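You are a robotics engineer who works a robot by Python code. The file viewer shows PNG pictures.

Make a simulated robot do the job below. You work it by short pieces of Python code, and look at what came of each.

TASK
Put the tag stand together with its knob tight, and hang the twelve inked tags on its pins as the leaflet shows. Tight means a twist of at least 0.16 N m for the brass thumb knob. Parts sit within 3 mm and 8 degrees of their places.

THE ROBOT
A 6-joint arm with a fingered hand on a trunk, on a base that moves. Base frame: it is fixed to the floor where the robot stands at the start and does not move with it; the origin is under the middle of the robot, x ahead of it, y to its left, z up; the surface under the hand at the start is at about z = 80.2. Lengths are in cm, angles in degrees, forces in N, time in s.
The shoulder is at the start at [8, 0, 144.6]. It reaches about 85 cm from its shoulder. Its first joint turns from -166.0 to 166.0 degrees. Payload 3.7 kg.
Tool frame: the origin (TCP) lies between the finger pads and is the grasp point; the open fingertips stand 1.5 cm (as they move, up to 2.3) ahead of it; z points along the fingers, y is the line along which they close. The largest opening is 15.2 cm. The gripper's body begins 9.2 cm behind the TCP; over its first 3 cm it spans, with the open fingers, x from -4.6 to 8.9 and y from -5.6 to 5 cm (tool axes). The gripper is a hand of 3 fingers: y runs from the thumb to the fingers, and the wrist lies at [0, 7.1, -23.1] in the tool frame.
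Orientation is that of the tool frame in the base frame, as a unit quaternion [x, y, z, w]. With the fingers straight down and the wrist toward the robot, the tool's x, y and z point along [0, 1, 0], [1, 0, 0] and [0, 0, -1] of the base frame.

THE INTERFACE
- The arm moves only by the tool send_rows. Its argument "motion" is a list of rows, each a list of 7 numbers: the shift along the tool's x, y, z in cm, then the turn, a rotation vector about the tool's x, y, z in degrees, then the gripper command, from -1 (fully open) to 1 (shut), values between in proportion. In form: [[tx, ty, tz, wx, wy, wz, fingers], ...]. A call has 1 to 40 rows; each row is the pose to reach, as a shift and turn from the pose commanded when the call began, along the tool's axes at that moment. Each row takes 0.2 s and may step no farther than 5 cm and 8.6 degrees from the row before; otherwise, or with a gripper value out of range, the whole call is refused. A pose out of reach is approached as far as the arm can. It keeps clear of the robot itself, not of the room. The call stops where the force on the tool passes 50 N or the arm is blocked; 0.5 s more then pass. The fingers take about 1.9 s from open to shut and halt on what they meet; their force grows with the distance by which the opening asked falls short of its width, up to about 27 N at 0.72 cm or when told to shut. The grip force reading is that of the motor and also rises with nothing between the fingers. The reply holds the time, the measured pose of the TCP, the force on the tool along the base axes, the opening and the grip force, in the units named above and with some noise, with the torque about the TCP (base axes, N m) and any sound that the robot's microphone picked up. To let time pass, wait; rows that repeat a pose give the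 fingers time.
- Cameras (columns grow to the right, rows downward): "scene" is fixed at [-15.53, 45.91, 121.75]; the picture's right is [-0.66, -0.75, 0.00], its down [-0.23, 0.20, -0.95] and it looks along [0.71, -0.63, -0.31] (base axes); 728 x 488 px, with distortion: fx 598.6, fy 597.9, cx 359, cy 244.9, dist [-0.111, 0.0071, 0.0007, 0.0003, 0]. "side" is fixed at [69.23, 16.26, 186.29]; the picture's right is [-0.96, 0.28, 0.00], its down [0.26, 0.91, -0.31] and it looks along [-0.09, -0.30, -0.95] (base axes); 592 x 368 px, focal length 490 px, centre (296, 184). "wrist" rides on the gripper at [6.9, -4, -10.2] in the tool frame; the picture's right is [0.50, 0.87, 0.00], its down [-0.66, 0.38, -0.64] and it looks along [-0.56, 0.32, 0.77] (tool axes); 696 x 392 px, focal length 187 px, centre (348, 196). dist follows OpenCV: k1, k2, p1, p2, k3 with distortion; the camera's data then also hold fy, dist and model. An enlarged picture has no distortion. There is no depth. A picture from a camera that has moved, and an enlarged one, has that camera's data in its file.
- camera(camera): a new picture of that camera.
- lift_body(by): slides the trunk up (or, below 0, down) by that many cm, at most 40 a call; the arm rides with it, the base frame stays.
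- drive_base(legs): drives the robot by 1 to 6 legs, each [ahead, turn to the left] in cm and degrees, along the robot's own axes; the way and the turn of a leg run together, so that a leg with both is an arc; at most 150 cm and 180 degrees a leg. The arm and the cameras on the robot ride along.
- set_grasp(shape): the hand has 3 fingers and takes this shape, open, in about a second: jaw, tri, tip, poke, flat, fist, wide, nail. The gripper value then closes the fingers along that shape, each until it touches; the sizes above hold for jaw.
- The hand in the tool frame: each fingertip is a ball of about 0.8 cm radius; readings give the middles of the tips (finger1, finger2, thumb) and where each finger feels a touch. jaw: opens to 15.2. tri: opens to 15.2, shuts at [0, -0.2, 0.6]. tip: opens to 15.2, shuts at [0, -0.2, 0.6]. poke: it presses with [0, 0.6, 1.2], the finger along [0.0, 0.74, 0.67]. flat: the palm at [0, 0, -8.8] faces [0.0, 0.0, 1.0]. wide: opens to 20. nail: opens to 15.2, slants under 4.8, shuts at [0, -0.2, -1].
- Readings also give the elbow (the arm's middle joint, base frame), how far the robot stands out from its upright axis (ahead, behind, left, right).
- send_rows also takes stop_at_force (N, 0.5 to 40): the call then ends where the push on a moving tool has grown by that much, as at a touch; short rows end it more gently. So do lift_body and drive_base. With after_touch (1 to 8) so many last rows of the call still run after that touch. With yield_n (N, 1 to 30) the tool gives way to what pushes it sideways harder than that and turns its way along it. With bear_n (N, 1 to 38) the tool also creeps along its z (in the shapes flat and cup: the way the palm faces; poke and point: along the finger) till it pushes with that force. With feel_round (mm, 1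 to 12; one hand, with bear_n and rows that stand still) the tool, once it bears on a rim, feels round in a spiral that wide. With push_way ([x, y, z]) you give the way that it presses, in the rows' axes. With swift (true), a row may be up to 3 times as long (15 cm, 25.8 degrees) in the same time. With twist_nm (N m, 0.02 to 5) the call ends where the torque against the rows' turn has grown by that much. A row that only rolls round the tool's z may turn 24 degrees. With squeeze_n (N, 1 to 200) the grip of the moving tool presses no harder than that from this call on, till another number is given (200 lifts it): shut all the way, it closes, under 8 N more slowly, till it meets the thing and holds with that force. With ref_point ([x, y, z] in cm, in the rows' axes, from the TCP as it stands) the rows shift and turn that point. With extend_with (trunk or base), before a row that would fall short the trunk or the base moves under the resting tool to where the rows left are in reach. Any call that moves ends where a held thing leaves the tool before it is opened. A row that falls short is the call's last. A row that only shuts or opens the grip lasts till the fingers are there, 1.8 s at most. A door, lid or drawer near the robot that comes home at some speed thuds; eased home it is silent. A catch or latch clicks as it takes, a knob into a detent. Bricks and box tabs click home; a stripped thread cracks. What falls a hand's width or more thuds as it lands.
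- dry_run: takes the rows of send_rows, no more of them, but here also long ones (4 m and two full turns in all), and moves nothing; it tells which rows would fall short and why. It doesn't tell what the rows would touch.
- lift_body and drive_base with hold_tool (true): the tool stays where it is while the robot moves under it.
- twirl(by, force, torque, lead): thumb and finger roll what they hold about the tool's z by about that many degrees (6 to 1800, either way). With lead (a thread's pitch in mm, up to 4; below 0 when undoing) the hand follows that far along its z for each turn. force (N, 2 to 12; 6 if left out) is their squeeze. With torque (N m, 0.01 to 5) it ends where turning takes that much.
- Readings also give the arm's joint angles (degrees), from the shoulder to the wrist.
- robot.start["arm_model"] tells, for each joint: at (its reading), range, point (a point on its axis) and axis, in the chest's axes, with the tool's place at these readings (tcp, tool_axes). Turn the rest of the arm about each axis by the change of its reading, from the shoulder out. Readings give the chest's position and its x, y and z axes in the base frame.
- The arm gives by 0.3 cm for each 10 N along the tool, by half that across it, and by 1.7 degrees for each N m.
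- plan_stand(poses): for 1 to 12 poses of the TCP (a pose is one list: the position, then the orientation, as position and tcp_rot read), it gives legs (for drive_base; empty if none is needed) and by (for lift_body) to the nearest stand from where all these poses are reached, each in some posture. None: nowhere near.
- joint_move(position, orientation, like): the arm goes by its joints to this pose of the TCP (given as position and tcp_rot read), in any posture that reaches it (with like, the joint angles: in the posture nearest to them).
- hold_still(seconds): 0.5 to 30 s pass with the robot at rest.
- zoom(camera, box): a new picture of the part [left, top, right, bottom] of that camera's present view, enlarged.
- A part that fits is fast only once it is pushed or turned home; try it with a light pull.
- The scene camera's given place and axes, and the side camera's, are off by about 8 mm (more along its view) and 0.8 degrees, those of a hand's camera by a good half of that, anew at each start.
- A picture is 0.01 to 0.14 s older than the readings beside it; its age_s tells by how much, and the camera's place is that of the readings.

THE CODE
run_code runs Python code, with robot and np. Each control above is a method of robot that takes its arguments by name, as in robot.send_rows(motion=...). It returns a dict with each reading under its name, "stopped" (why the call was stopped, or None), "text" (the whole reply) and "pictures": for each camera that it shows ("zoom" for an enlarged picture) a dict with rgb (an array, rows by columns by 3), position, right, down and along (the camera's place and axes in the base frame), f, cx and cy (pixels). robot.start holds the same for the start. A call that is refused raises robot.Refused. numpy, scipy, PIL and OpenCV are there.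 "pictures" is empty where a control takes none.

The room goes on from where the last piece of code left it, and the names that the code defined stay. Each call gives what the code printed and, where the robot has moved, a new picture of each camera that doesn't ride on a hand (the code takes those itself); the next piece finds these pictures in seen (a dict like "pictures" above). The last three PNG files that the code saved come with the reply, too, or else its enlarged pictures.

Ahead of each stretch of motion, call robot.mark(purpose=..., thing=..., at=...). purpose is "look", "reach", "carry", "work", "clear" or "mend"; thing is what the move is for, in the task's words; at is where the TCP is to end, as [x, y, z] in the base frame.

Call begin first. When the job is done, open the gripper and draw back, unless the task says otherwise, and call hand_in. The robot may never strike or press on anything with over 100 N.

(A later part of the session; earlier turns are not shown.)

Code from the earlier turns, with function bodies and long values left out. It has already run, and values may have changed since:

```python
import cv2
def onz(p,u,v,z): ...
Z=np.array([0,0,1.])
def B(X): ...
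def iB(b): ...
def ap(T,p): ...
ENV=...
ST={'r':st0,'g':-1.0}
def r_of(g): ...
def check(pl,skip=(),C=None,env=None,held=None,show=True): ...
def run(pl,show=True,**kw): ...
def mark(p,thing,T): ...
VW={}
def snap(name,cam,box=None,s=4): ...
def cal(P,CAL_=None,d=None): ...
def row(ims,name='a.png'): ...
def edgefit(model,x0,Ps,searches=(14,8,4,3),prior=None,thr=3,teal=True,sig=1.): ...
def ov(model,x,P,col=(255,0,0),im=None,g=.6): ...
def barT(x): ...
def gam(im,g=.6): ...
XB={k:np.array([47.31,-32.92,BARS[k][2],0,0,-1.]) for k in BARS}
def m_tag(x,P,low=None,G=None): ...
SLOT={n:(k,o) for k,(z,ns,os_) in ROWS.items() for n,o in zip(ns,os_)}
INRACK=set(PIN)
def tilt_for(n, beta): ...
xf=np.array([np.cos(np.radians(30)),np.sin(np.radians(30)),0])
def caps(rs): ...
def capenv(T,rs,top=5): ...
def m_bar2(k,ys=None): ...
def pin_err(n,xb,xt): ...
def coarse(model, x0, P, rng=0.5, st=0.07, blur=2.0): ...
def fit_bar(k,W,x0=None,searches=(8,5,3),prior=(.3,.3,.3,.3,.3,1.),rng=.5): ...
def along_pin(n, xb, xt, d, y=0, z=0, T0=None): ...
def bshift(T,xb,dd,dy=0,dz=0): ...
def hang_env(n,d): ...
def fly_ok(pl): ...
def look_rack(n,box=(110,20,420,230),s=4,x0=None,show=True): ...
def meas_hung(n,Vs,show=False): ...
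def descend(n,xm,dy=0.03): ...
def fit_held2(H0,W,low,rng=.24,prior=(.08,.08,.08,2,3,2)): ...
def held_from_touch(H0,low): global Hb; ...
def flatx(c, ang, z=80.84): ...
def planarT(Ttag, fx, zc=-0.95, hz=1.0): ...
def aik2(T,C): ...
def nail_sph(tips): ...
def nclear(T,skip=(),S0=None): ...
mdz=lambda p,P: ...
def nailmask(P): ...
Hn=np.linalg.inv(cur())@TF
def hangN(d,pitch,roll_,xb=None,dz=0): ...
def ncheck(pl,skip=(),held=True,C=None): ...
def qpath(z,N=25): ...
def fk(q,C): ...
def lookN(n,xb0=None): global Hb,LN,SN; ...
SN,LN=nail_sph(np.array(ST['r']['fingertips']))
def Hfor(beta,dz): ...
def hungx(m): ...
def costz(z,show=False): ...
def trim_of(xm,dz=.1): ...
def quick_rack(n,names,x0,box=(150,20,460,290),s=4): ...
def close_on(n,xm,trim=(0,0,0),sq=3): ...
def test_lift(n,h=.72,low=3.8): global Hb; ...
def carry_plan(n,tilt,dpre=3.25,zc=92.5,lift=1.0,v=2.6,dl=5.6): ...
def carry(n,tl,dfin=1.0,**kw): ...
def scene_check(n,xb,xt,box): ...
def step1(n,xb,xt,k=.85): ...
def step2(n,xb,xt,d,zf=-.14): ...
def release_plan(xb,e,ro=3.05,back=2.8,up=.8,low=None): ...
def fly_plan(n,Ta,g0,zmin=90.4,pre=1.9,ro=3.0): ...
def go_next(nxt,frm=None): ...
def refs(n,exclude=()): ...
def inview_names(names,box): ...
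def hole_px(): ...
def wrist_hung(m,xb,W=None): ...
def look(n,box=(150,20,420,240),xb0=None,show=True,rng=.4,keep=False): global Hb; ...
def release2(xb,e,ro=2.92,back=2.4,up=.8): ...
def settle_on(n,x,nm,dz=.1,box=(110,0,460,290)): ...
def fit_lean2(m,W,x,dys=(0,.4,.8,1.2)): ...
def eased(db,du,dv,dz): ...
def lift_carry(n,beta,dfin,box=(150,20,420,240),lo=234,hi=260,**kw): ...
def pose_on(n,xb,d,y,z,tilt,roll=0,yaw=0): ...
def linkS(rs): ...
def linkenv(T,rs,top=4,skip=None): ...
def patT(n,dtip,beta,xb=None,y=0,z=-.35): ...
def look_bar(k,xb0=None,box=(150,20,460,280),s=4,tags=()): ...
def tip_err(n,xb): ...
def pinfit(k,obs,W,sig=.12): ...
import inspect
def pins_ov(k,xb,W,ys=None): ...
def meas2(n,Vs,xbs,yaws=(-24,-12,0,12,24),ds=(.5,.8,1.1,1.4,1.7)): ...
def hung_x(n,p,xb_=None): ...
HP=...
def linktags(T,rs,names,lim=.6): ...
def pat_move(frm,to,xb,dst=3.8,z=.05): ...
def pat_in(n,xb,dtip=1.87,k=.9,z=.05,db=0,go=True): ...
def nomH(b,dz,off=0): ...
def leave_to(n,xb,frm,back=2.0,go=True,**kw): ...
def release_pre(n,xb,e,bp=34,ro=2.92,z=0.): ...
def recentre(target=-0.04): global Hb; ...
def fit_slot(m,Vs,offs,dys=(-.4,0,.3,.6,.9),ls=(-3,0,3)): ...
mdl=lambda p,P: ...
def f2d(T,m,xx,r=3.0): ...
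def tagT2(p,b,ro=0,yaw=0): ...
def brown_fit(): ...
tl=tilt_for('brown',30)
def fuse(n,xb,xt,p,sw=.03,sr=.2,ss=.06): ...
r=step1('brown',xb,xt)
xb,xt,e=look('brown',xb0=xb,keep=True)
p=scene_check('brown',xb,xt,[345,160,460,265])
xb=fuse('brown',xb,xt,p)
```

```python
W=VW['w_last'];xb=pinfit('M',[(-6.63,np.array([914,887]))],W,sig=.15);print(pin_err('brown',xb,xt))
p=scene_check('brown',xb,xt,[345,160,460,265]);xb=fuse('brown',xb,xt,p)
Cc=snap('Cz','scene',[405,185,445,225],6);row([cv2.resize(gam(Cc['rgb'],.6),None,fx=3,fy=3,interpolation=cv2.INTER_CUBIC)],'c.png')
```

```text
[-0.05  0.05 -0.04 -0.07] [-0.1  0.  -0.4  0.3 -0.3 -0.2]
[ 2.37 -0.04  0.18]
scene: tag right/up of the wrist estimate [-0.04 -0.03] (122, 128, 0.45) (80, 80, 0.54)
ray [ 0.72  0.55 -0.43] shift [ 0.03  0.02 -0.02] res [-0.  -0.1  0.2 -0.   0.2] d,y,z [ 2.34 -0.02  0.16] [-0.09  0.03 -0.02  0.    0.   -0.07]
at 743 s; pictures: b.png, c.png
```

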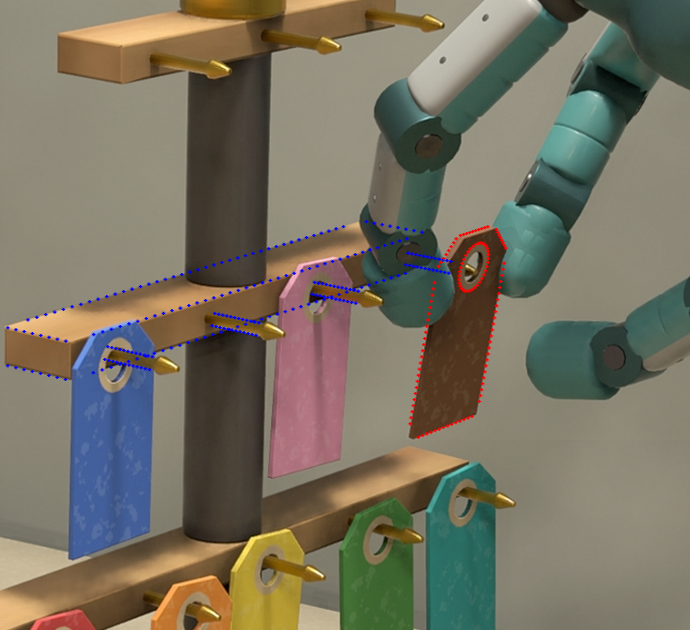

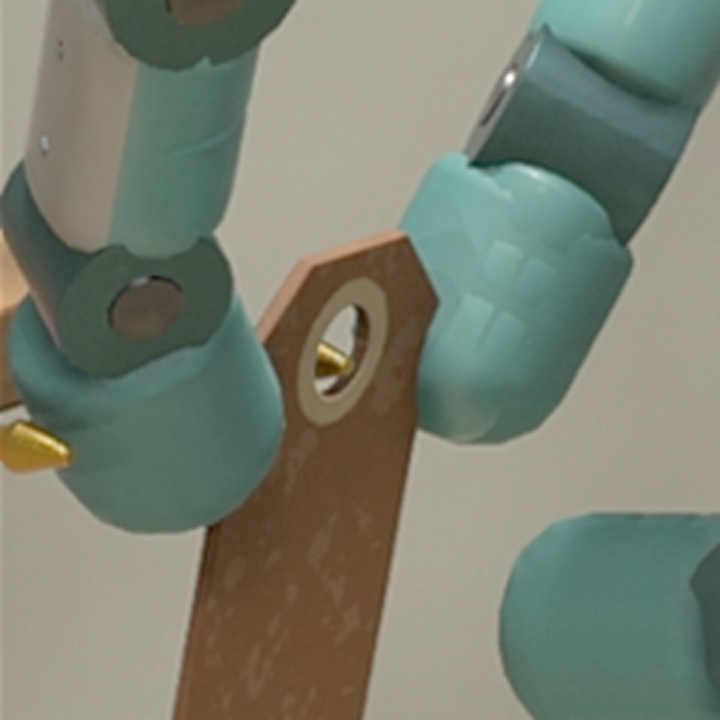

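```python
def step2b(n,xb,xt,d,zf=-.13):
    e=pin_err(n,xb,xt);d0=e[0]
    pts=[(d0-.05,.4),(d0-.16,.12),(d0-.36,.05)];pl=[(along_pin(n,xb,xt,dd,e[1]*f,e[2]*f),ST['g']) for dd,f in pts]
    dd=pts[-1][0];k=int(np.ceil((dd-d-.06)/.24))
    for t in np.linspace(0,1,k+1)[1:]:
        di=dd+(d+.06-dd)*t;pl.append((along_pin(n,xb,xt,di,0,zf*np.clip((1.85-di)/(1.85-d),0,1)),ST['g']))
    pl+=[(along_pin(n,xb,xt,d,0,zf),ST['g'])]*2
    return run(pl,stop_at_force=3)
r=step2b('brown',xb,xt,1.55)
xb0=xb.copy();xb,xt,e=look('brown',xb0=xb,keep=True,rng=.15)
Cc=snap('Cz','scene',[395,185,435,225],6);row([cv2.resize(gam(Cc['rgb'],.6),None,fx=3,fy=3,interpolation=cv2.INTER_CUBIC)],'c.png')
```

```text
t 745.1 B [ 41.56 -38.89  96.43] F [-0.16  0.56  0.  ] open 3.38 gf 2.9 q [38.6, 13.7, 0.0, 93.9, -6.1, -49.9, -141.2] zc 142.75 ['touch: [-, [-2.02, 0.85, 0.59], [-0.29, -2.02, 0.61]]', "joints allow a turn about the tool's z of: [120.0, -20.0]", 'stops so far: 1']
bar [ 0.1   0.16  0.1   0.01 -0.04 -0.06] (59, 61, 0.31) tag (93, 95, 0.42) hole in hand [-1.34 -0.63  0.46] range 14.17 
 d,y,z [ 1.65  0.01 -0.11] tag turn [ 0.09 -8.57 -0.02]
at 745 s; pictures: scene, side, a.png, c.png
```

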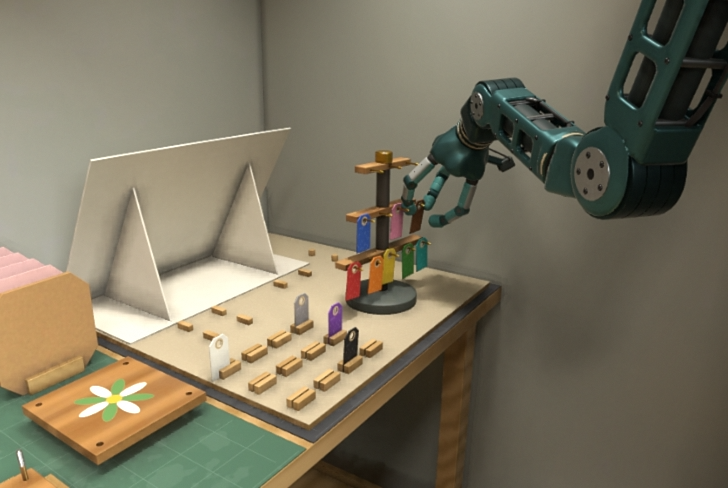

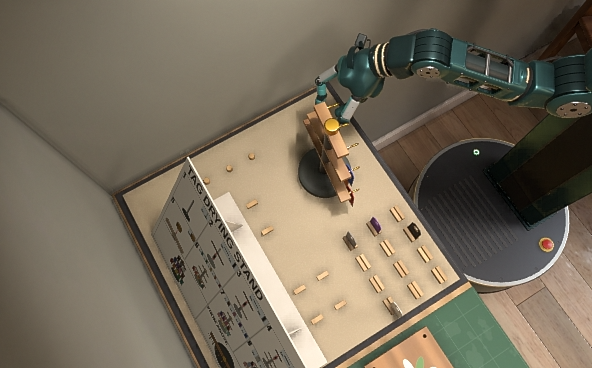

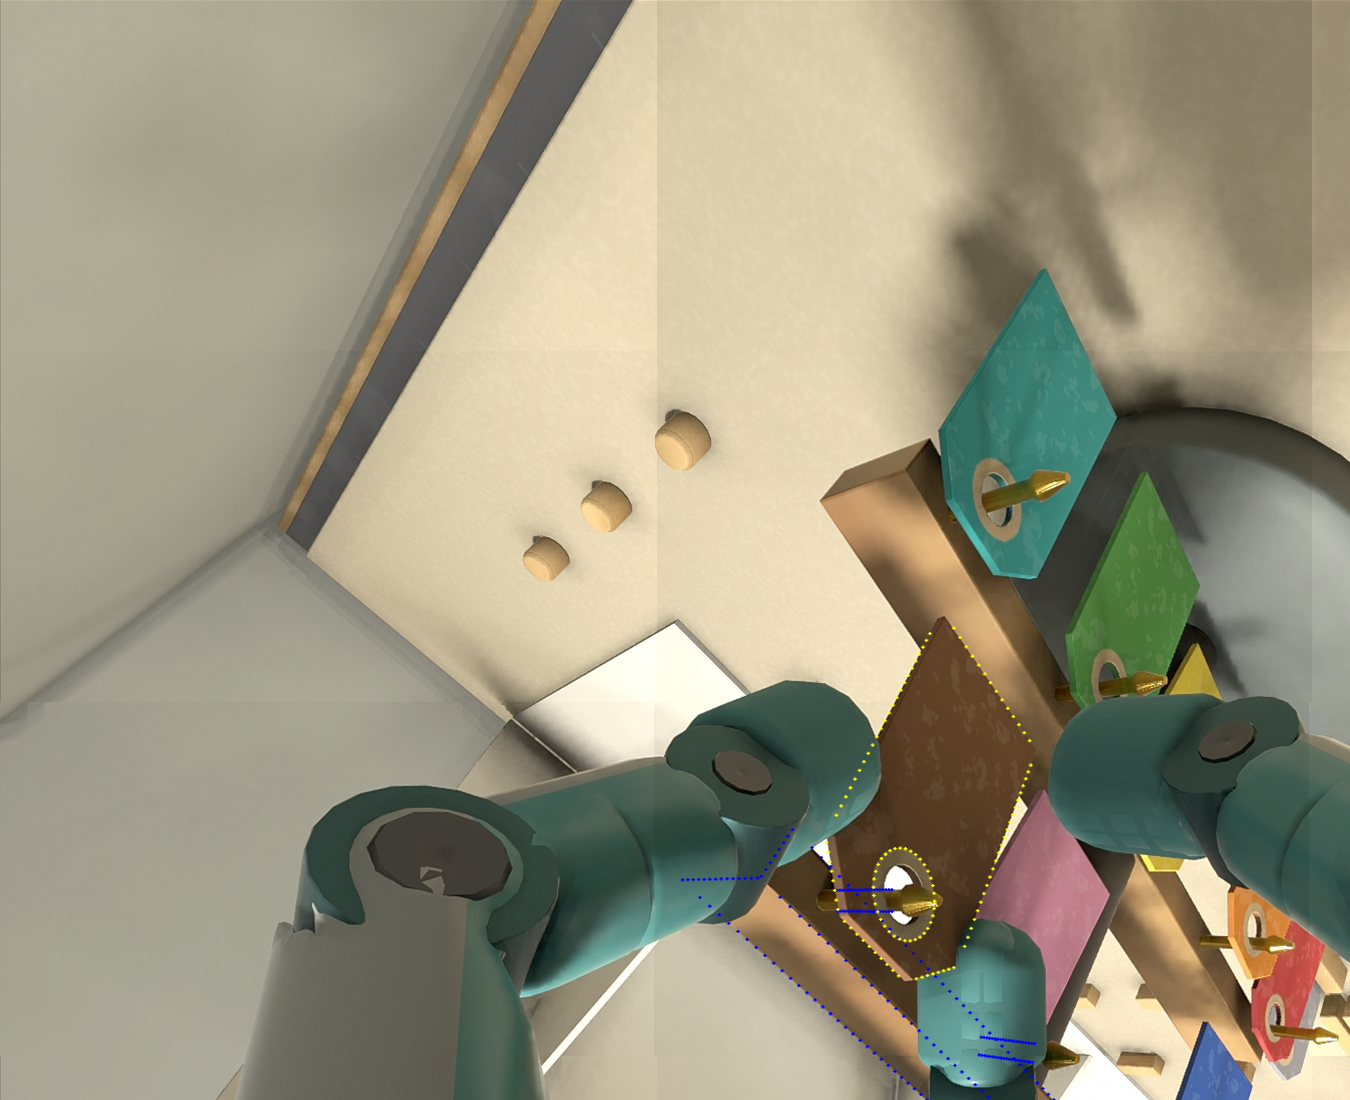

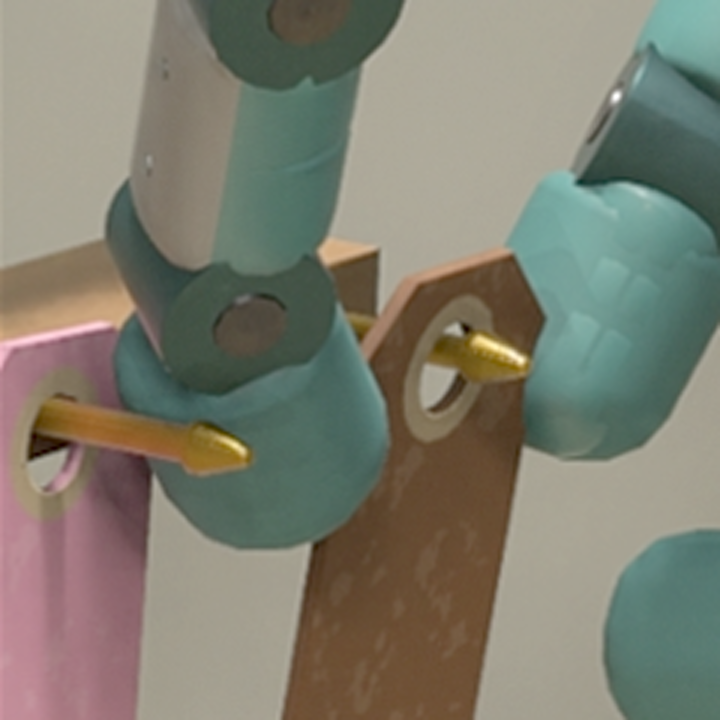

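```python
PT=-xf*1.52+np.array([0,0,.6])
def release_go(frm,xb,e,n,**kw):
    pl=release2(xb,e,**kw);mark('clear',frm+' tag',pl[-1][0])
    Tp,p2=fly_plan(n,pl[-1][0],pl[-1][1])
    o,bad=check(p2,skip=tuple(INRACK));w=fly_ok(p2)
    print([round(linkenv(T,[r_of(g)]*3,1,skip=tuple(INRACK)+(frm,))[0][0],2) for T,g in pl+p2])
    r=run(pl);hang_env(frm,e[0])
    if r['stopped']:return r
    return go_next(n)
r=release_go('brown',xb,e,'purple')
x,xm=look_rack('purple',box=(110,20,460,290))
Cc=snap('Cs','scene',[345,160,460,265],6);row([Cc['rgb']],'b.png')
```

```text
rows 12 unreach [] clear [(1.07, 'pM1', 'f2', 0), (1.25, 'pM3', 'th', 7), (1.36, 'pL4', 'th', 8), (1.36, 'pM0', 'th', 1), (1.38, 'pM2', 'f2', 2)]
  qmin [   2.   -1.   92.  -41.  -56. -143.] qmax [  40.    9.  106.   -4.  -53. -102.] maxstep [5. 3. 5. 5. 1. 5.]
rack clearance (0.84, 10)
[0.2, 0.23, 0.23, 0.26, 0.5, 1.22, 1.45, 1.71, 1.65, 1.34, 1.39, 1.4, 1.39, 1.04, 1.42, 1.72, 1.93, 1.93]
t 747.4 B [ 39.05 -38.51  97.11] F [0.  0.  0.1] open 4.22 gf 0.0 q [40.7, 10.4, 0.0, 99.9, -3.7, -52.5, -144.0] zc 142.75 ["joints allow a turn about the tool's z of: [100.0, -10.0]", 'stops so far: 1']
rows 12 unreach [] clear [(1.22, 'pM1', 'f2', 0), (1.26, 'pM3', 'th', 7), (1.35, 'pL4', 'th', 8), (1.49, 'pM1', 'th', 3), (1.51, 'pM2', 'th', 5)]
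  qmin [   2.   -1.   91.  -41.  -56. -143.] qmax [  40.    8.  106.   -4.  -53. -102.] maxstep [5. 3. 5. 5. 1. 5.]
rack clearance (0.84, 10)
t 750.0 B [ 42.44 -16.09  87.64] F [ 1.22 -0.85  0.1 ] open 4.22 gf 0.0 q [2.6, 2.1, 0.0, 92.4, -39.8, -53.5, -103.3] zc 142.75 ["joints allow a turn about the tool's z of: [310.0, -40.0]", 'stops so far: 1']
['grey', 'purple', 'black', 'white'] [-0.06  0.09  0.03] (196, 198, 0.61) purple [ 0.01 -0.01 -0.    0.29 -0.08 -1.01] (103, 105, 0.39)
at 750 s; pictures: scene, side, a.png, b.png
```

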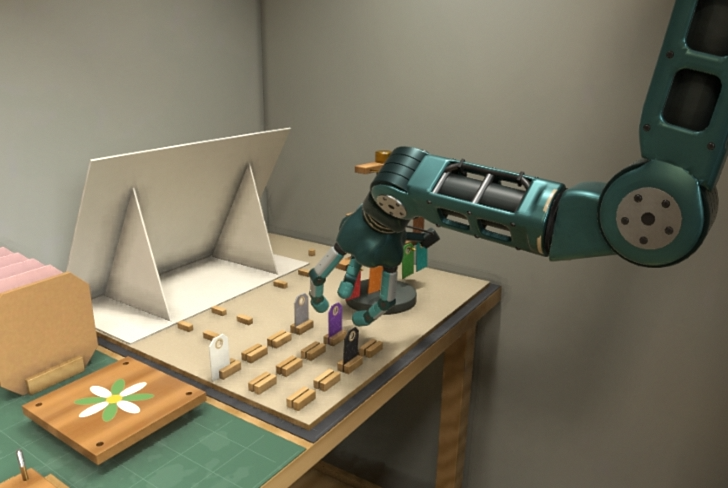

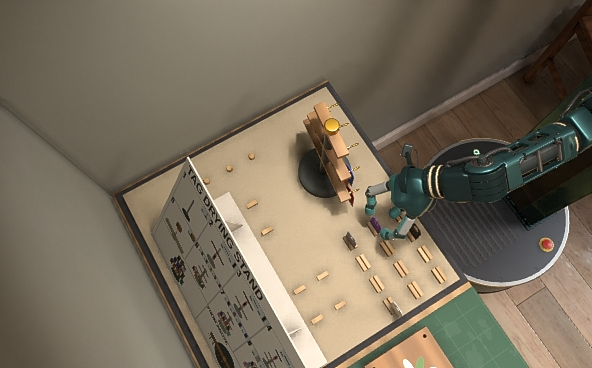

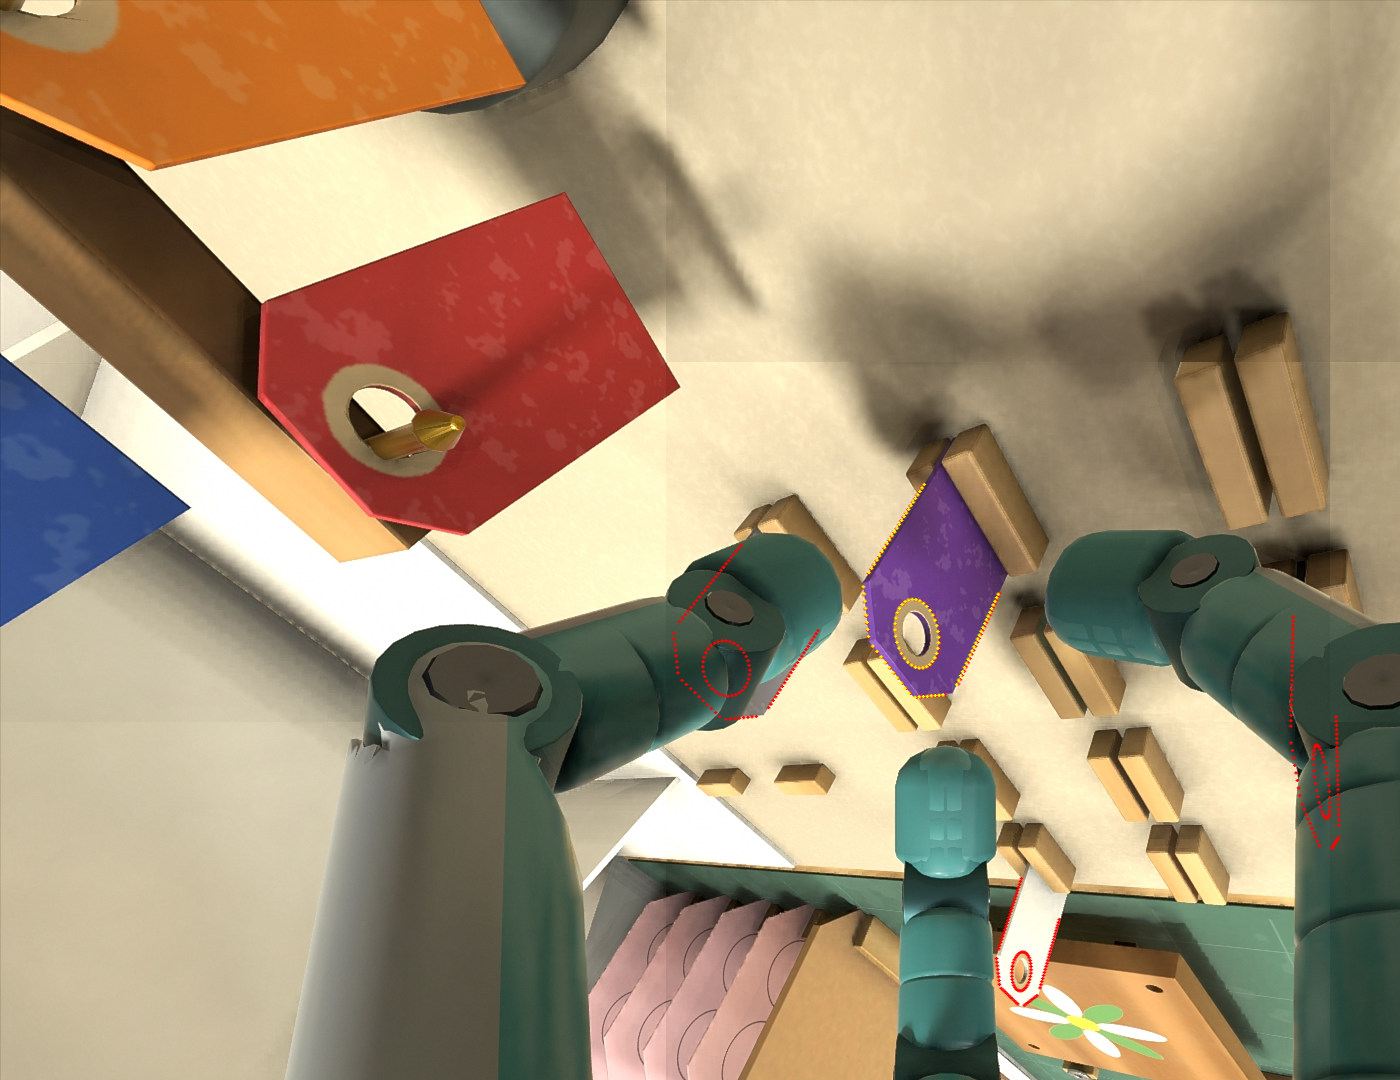

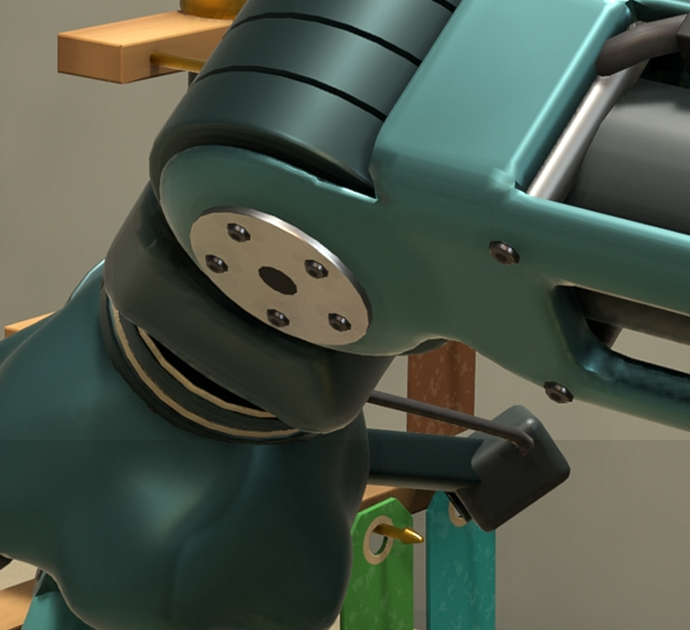

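```python
print(ST['r']['fingertips'],r_of(ST['g']))
descend('purple',xm,dy=-.03);print(ST['r']['fingertips'])
x,xm,tr=settle_on('purple',x,['purple','black','white','grey'],dz=-.12)
```

```text
[[2.64, 1.51, 0.57], [-2.56, 1.47, 0.59], [0.05, -3.03, 0.62]] 3.0
rows 8 unreach [] clear [(0.71, 'hbrown', 'f1', 6), (1.23, 'pL4', 'th', 6), (1.71, 'table', 'f1', 6), (2.04, 'red', 'th', 3), (10.2, 'column', 'arm', 0)]
  qmin [   2.    2.   87.  -43.  -53. -103.] qmax [  3.   3.  92. -40. -51. -99.] maxstep [0. 0. 1. 1. 1. 1.]
t 751.8 B [ 42.37 -16.09  85.78] F [ 0.55  0.89 -0.2 ] open 4.22 gf 0.0 q [2.2, 2.7, 0.0, 87.6, -42.4, -51.2, -99.3] zc 142.75 ["joints allow a turn about the tool's z of: [300.0, -30.0]", 'stops so far: 1']
None
[[2.64, 1.51, 0.57], [-2.56, 1.47, 0.59], [0.05, -3.03, 0.62]]
['purple', 'black', 'white', 'grey']
[0.03 0.15 0.25] (181, 202, 0.46) tag [ 0.02 -0.   -0.    0.07  0.17 -1.37] (91, 94, 0.42)
to trim [-0.05 -0.02 -0.11]
[0.02 0.06 0.19] (187, 201, 0.6) tag [ 0.02 -0.   -0.    0.1   0.18 -1.45] (90, 94, 0.38)
left to trim [-0.05 -0.02  0.  ]
hole px [230.71 467.32]
at 752 s; pictures: scene, side, b.png
```

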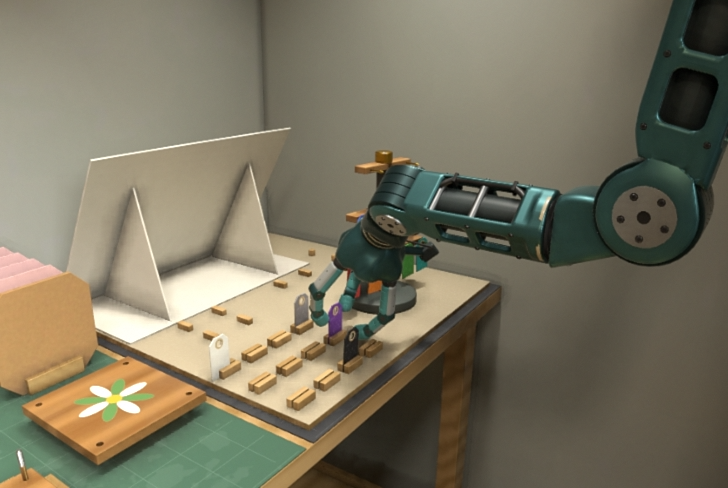

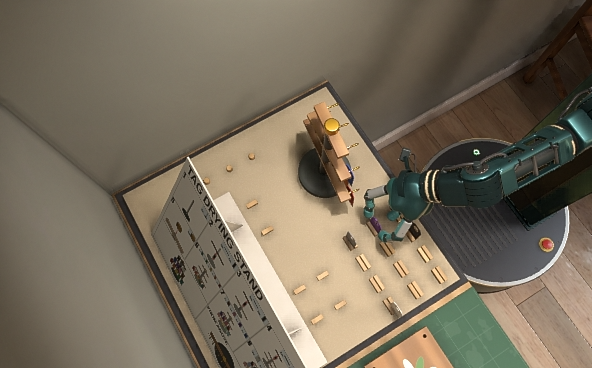

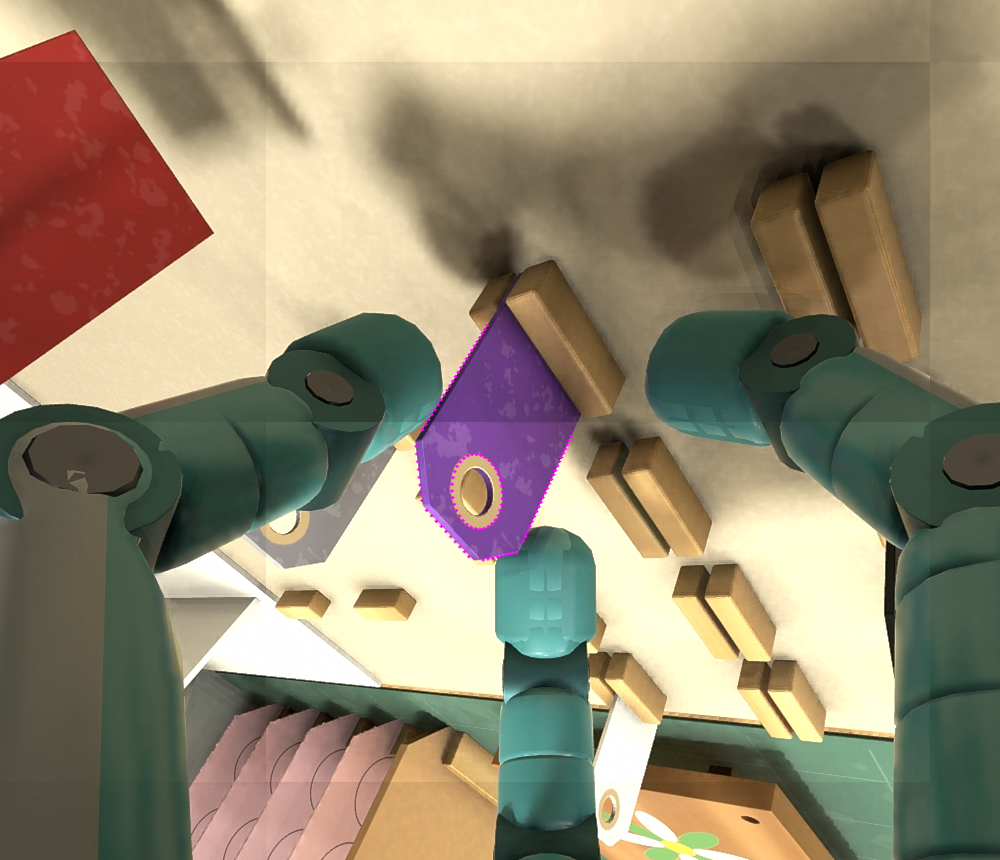

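```python
xt=close_on('purple',xm,trim=(0,0,0));print(hole_px())
```

```text
t 753.5 az 117.6 B [ 42.43 -16.02  85.64] F [ 0.08  0.29 -0.6 ] M [0.0, -0.02, -0.01] gf 2.9 r [2.2  2.71 2.56] None []
[None, [-1.95, 0.77, 0.58], [-0.31, -2.01, 0.73]] [[1.9, 1.1, 0.47], [-2.37, 1.31, 0.72], [-0.02, -2.56, 0.71]]
touch depth 1.3037495373796555 1.2734678751731758 before 1.5211230362929449
hole [-1.17 -0.63  0.35] depth -1.332772544709912 [ 43.88 -16.08  85.93   0.86  -3.14  -0.84] (71, 74, 0.46)
[[-3.26 -0.09 -1.36]
 [ 0.17  2.28 -0.35]
 [ 0.12 -2.25 -0.33]] [None, [0.04, 1.6, -0.24], [0.1, -1.63, -0.36]]
[245.32 470.74]
at 754 s; pictures: scene, side, a.png
```

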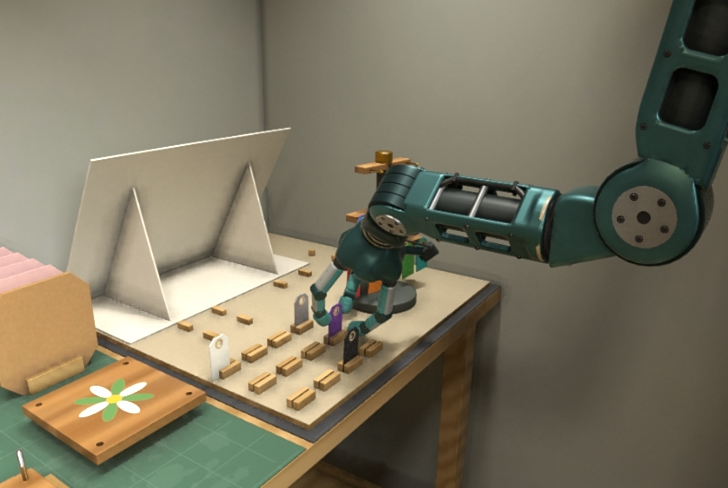

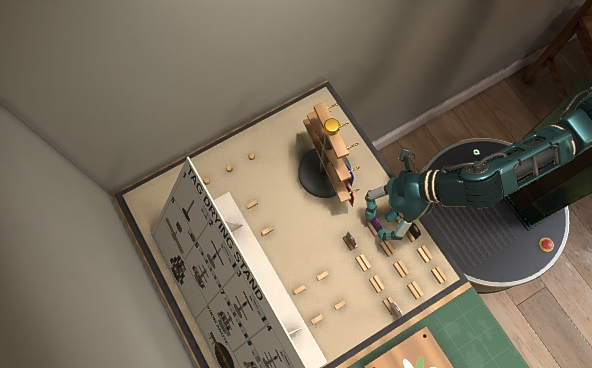

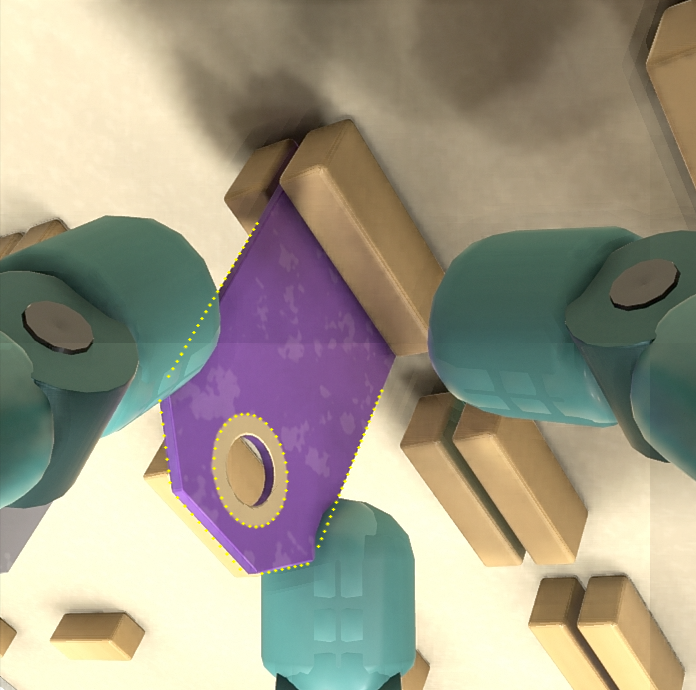

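```python
HP['brown']=np.array([1.62,0,-.28,0,0,0.])
res=lift_carry('purple',26,1.6,lo=230)
if res:
    xb,xt,e=res;p=scene_check('purple',xb,xt,[335,165,450,270]);xbf=fuse('purple',xb,xt,p)
    T=along_pin('purple',xb,xt,1.55,0,-.13);print(linkenv(T,[2.2,2.92,2.92],5),linktags(T,[2.2,2.92,2.92],['pink','blue'],.6))
```

```text
t 754.8 az 117.7 B [ 42.45 -16.12  86.35] F [ 0.31 -0.39 -0.3 ] M [0.0, 0.0, 0.0] gf 3.1 r [2.2  2.71 2.56] None []
[None, [-1.9, 0.81, 0.56], [-0.35, -2.05, 0.67]] [[1.9, 1.1, 0.47], [-2.37, 1.31, 0.72], [-0.02, -2.56, 0.71]]
touch depth 1.2404482671904336 1.3281088913245533 apart 3.254873269422329
hole [-1.17 -0.61  0.37] depth 1.3207141245653224 was 1.332772544709912 [ 43.85 -16.1   86.74   0.9   -3.68  -0.01] (73, 79, 0.27)
[[-3.27 -0.06 -1.3 ]
 [ 0.2   2.26 -0.33]
 [ 0.09 -2.27 -0.3 ]] [None, [-0.01, 1.59, -0.22], [0.11, -1.66, -0.26]]
hole px [245.32 470.74] [246.99 469.97]
tilt 5.75 [(0.27, 'pM1', 'thd'), (0.3, 'pM3', 'f2d'), (0.54, 'barM', 'f2t'), (0.59, 'spP', 'tht')]
rows 11 unreach [] clear [(0.52, 'pM1', 'th', 9), (0.59, 'pM3', 'f2', 9), (0.6, 'pM2', 'held', 9), (1.02, 'pM2', 'f2', 9), (1.48, 'pM3', 'th', 4)]
  qmin [   3.    0.   99.  -37.  -66. -129.] qmax [  25.    7.  110.  -23.  -59. -108.] maxstep [4. 2. 5. 3. 4. 4.]
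t 758.3 B [ 40.79 -29.98  96.53] F [ 0.74 -0.72  0.4 ] open 2.99 gf 0.1 q [24.1, 5.7, 0.0, 105.9, -23.4, -58.5, -128.0] zc 142.75 ["joints allow a turn about the tool's z of: [90.0, -30.0]", 'stops so far: 1', 'stopped in row 15: the held thing left the tool; the commanded pose is now the measured one']
None [[1.99, 1.11, 0.61], [-2.02, 1.05, 0.58], [-0.03, -2.45, 0.55]]
at 758 s; pictures: scene, side, a.png
```

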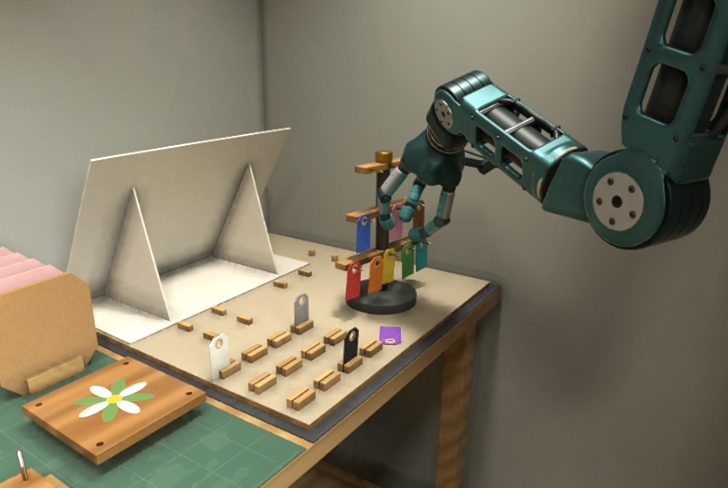

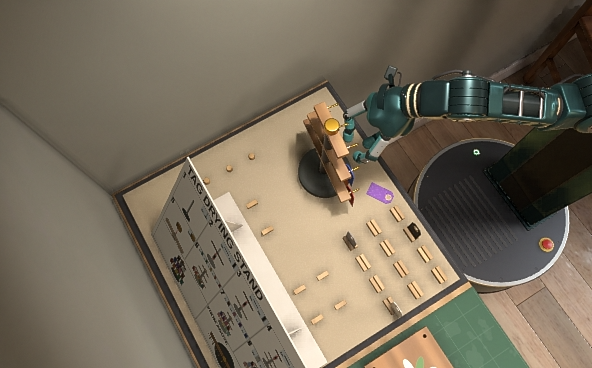

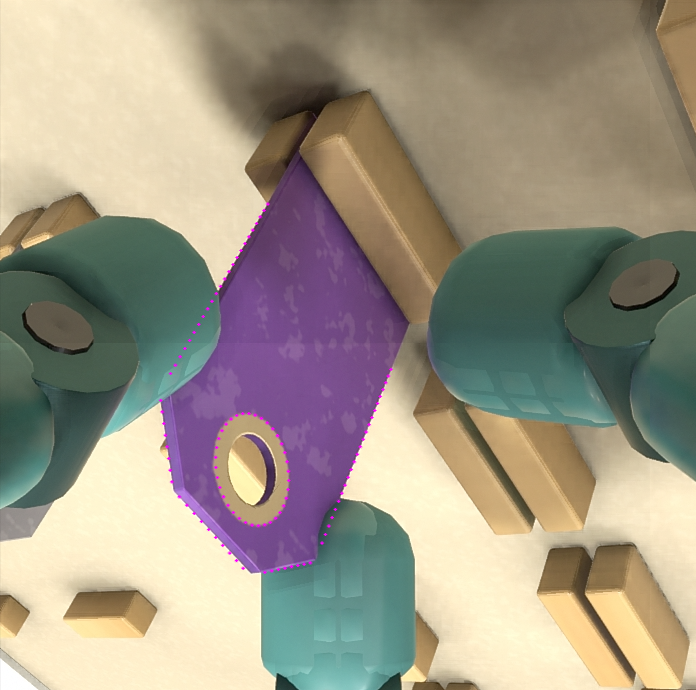

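```python
import linecache
ks=[k for k in linecache.cache if not k.endswith('.py') or 'piece' in k or 'code' in k.lower()]
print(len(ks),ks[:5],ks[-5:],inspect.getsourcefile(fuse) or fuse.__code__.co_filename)
Ss=snap('Ss','side',[340,160,430,240],6);row([Ss['rgb']],'a.png')
Cc=snap('Cr','scene',[340,280,440,370],6);row([Cc['rgb']],'b.png')
Cs=snap('Cs','scene',[335,165,450,305],6);row([Cs['rgb']],'c.png')
```

```text
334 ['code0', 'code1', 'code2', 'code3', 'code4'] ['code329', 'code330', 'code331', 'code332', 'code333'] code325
at 758 s; pictures: a.png, b.png, c.png
```

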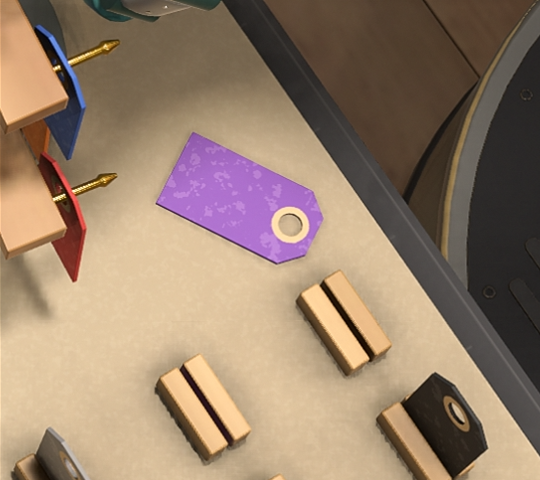

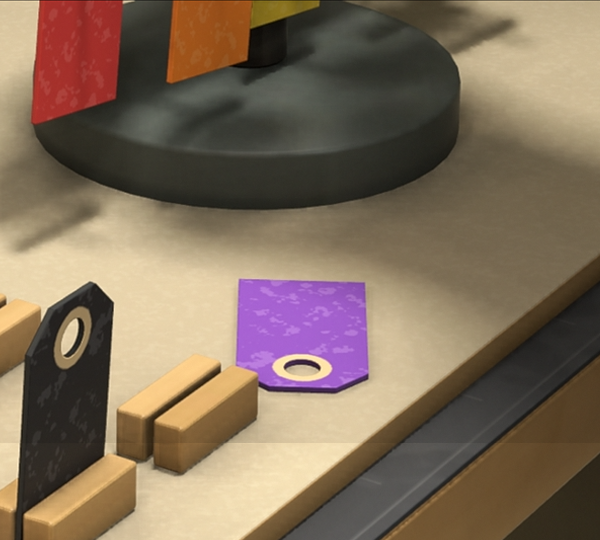

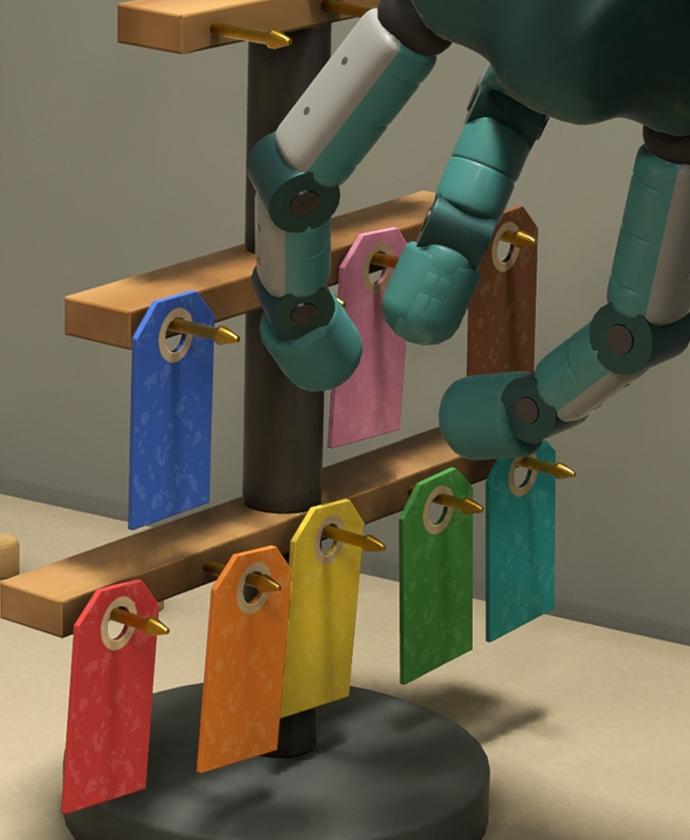

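```python
Ss=snap('Ss','side',[340,160,430,240],6);Cc=snap('Cr','scene',[340,280,440,370],6);W=snap('w_full','wrist')
h=B(onz(cal(Ss),290,225,80.93));bt=B(onz(cal(Ss),175,168,80.93));print(h,bt,np.linalg.norm(h-bt))
ang=np.degrees(np.arctan2(*(h-bt)[1::-1]));p0=np.r_[h[:2],ang]
md=lambda p,P:m_tag(flatx(p[:2],p[2]),P)
for P in(Ss,Cc):
    P['tc']=ap(np.linalg.inv(barT(flatx(h,ang))),cal(P)['position']);p,info=edgefit(md,p0,[P],searches=(20,10,5,3),prior=[.5,.5,5],teal=False);print(P['cam'],p,info);P['p']=p
W['tc']=ap(np.linalg.inv(barT(flatx(h,ang))),cal(W)['position'])
row([ov(md,Ss['p'],Ss,g=.8),ov(md,Cc['p'],Cc,g=.8)],'a.png');row([cv2.resize(ov(md,Ss['p'],W,g=.8),None,fx=2,fy=2)],'b.png')
for uv in((228,0),(520,478)):print('board edge',B(onz(cal(Ss),*uv,80.75)))
print(SN[[8,9,18,19,28,29]],Hn)
```

```text
[ 37.23 -20.43  80.93] [ 39.68 -24.5   80.93] 4.756358074662932
side [ 37.23 -20.45 120.77] (118, 118, 0.21)
scene [ 37.36 -20.45 120.79] (108, 108, 0.46)
board edge [ 34.12 -29.17  80.75]
board edge [35.43 -8.19 80.75]
[[ 3.57  2.06 -1.24  1.05]
 [ 2.66  1.54 -0.99  1.05]
 [-3.52  2.03 -1.23  1.05]
 [-2.61  1.51 -0.98  1.05]
 [ 0.   -4.22 -1.25  1.05]
 [ 0.   -3.17 -1.    1.05]] [[-0.    0.49  0.87  0.74]
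 [-0.   -0.87  0.49  0.22]
 [ 1.    0.    0.   -0.03]
 [ 0.    0.    0.    1.  ]]
at 758 s; pictures: a.png, b.png
```

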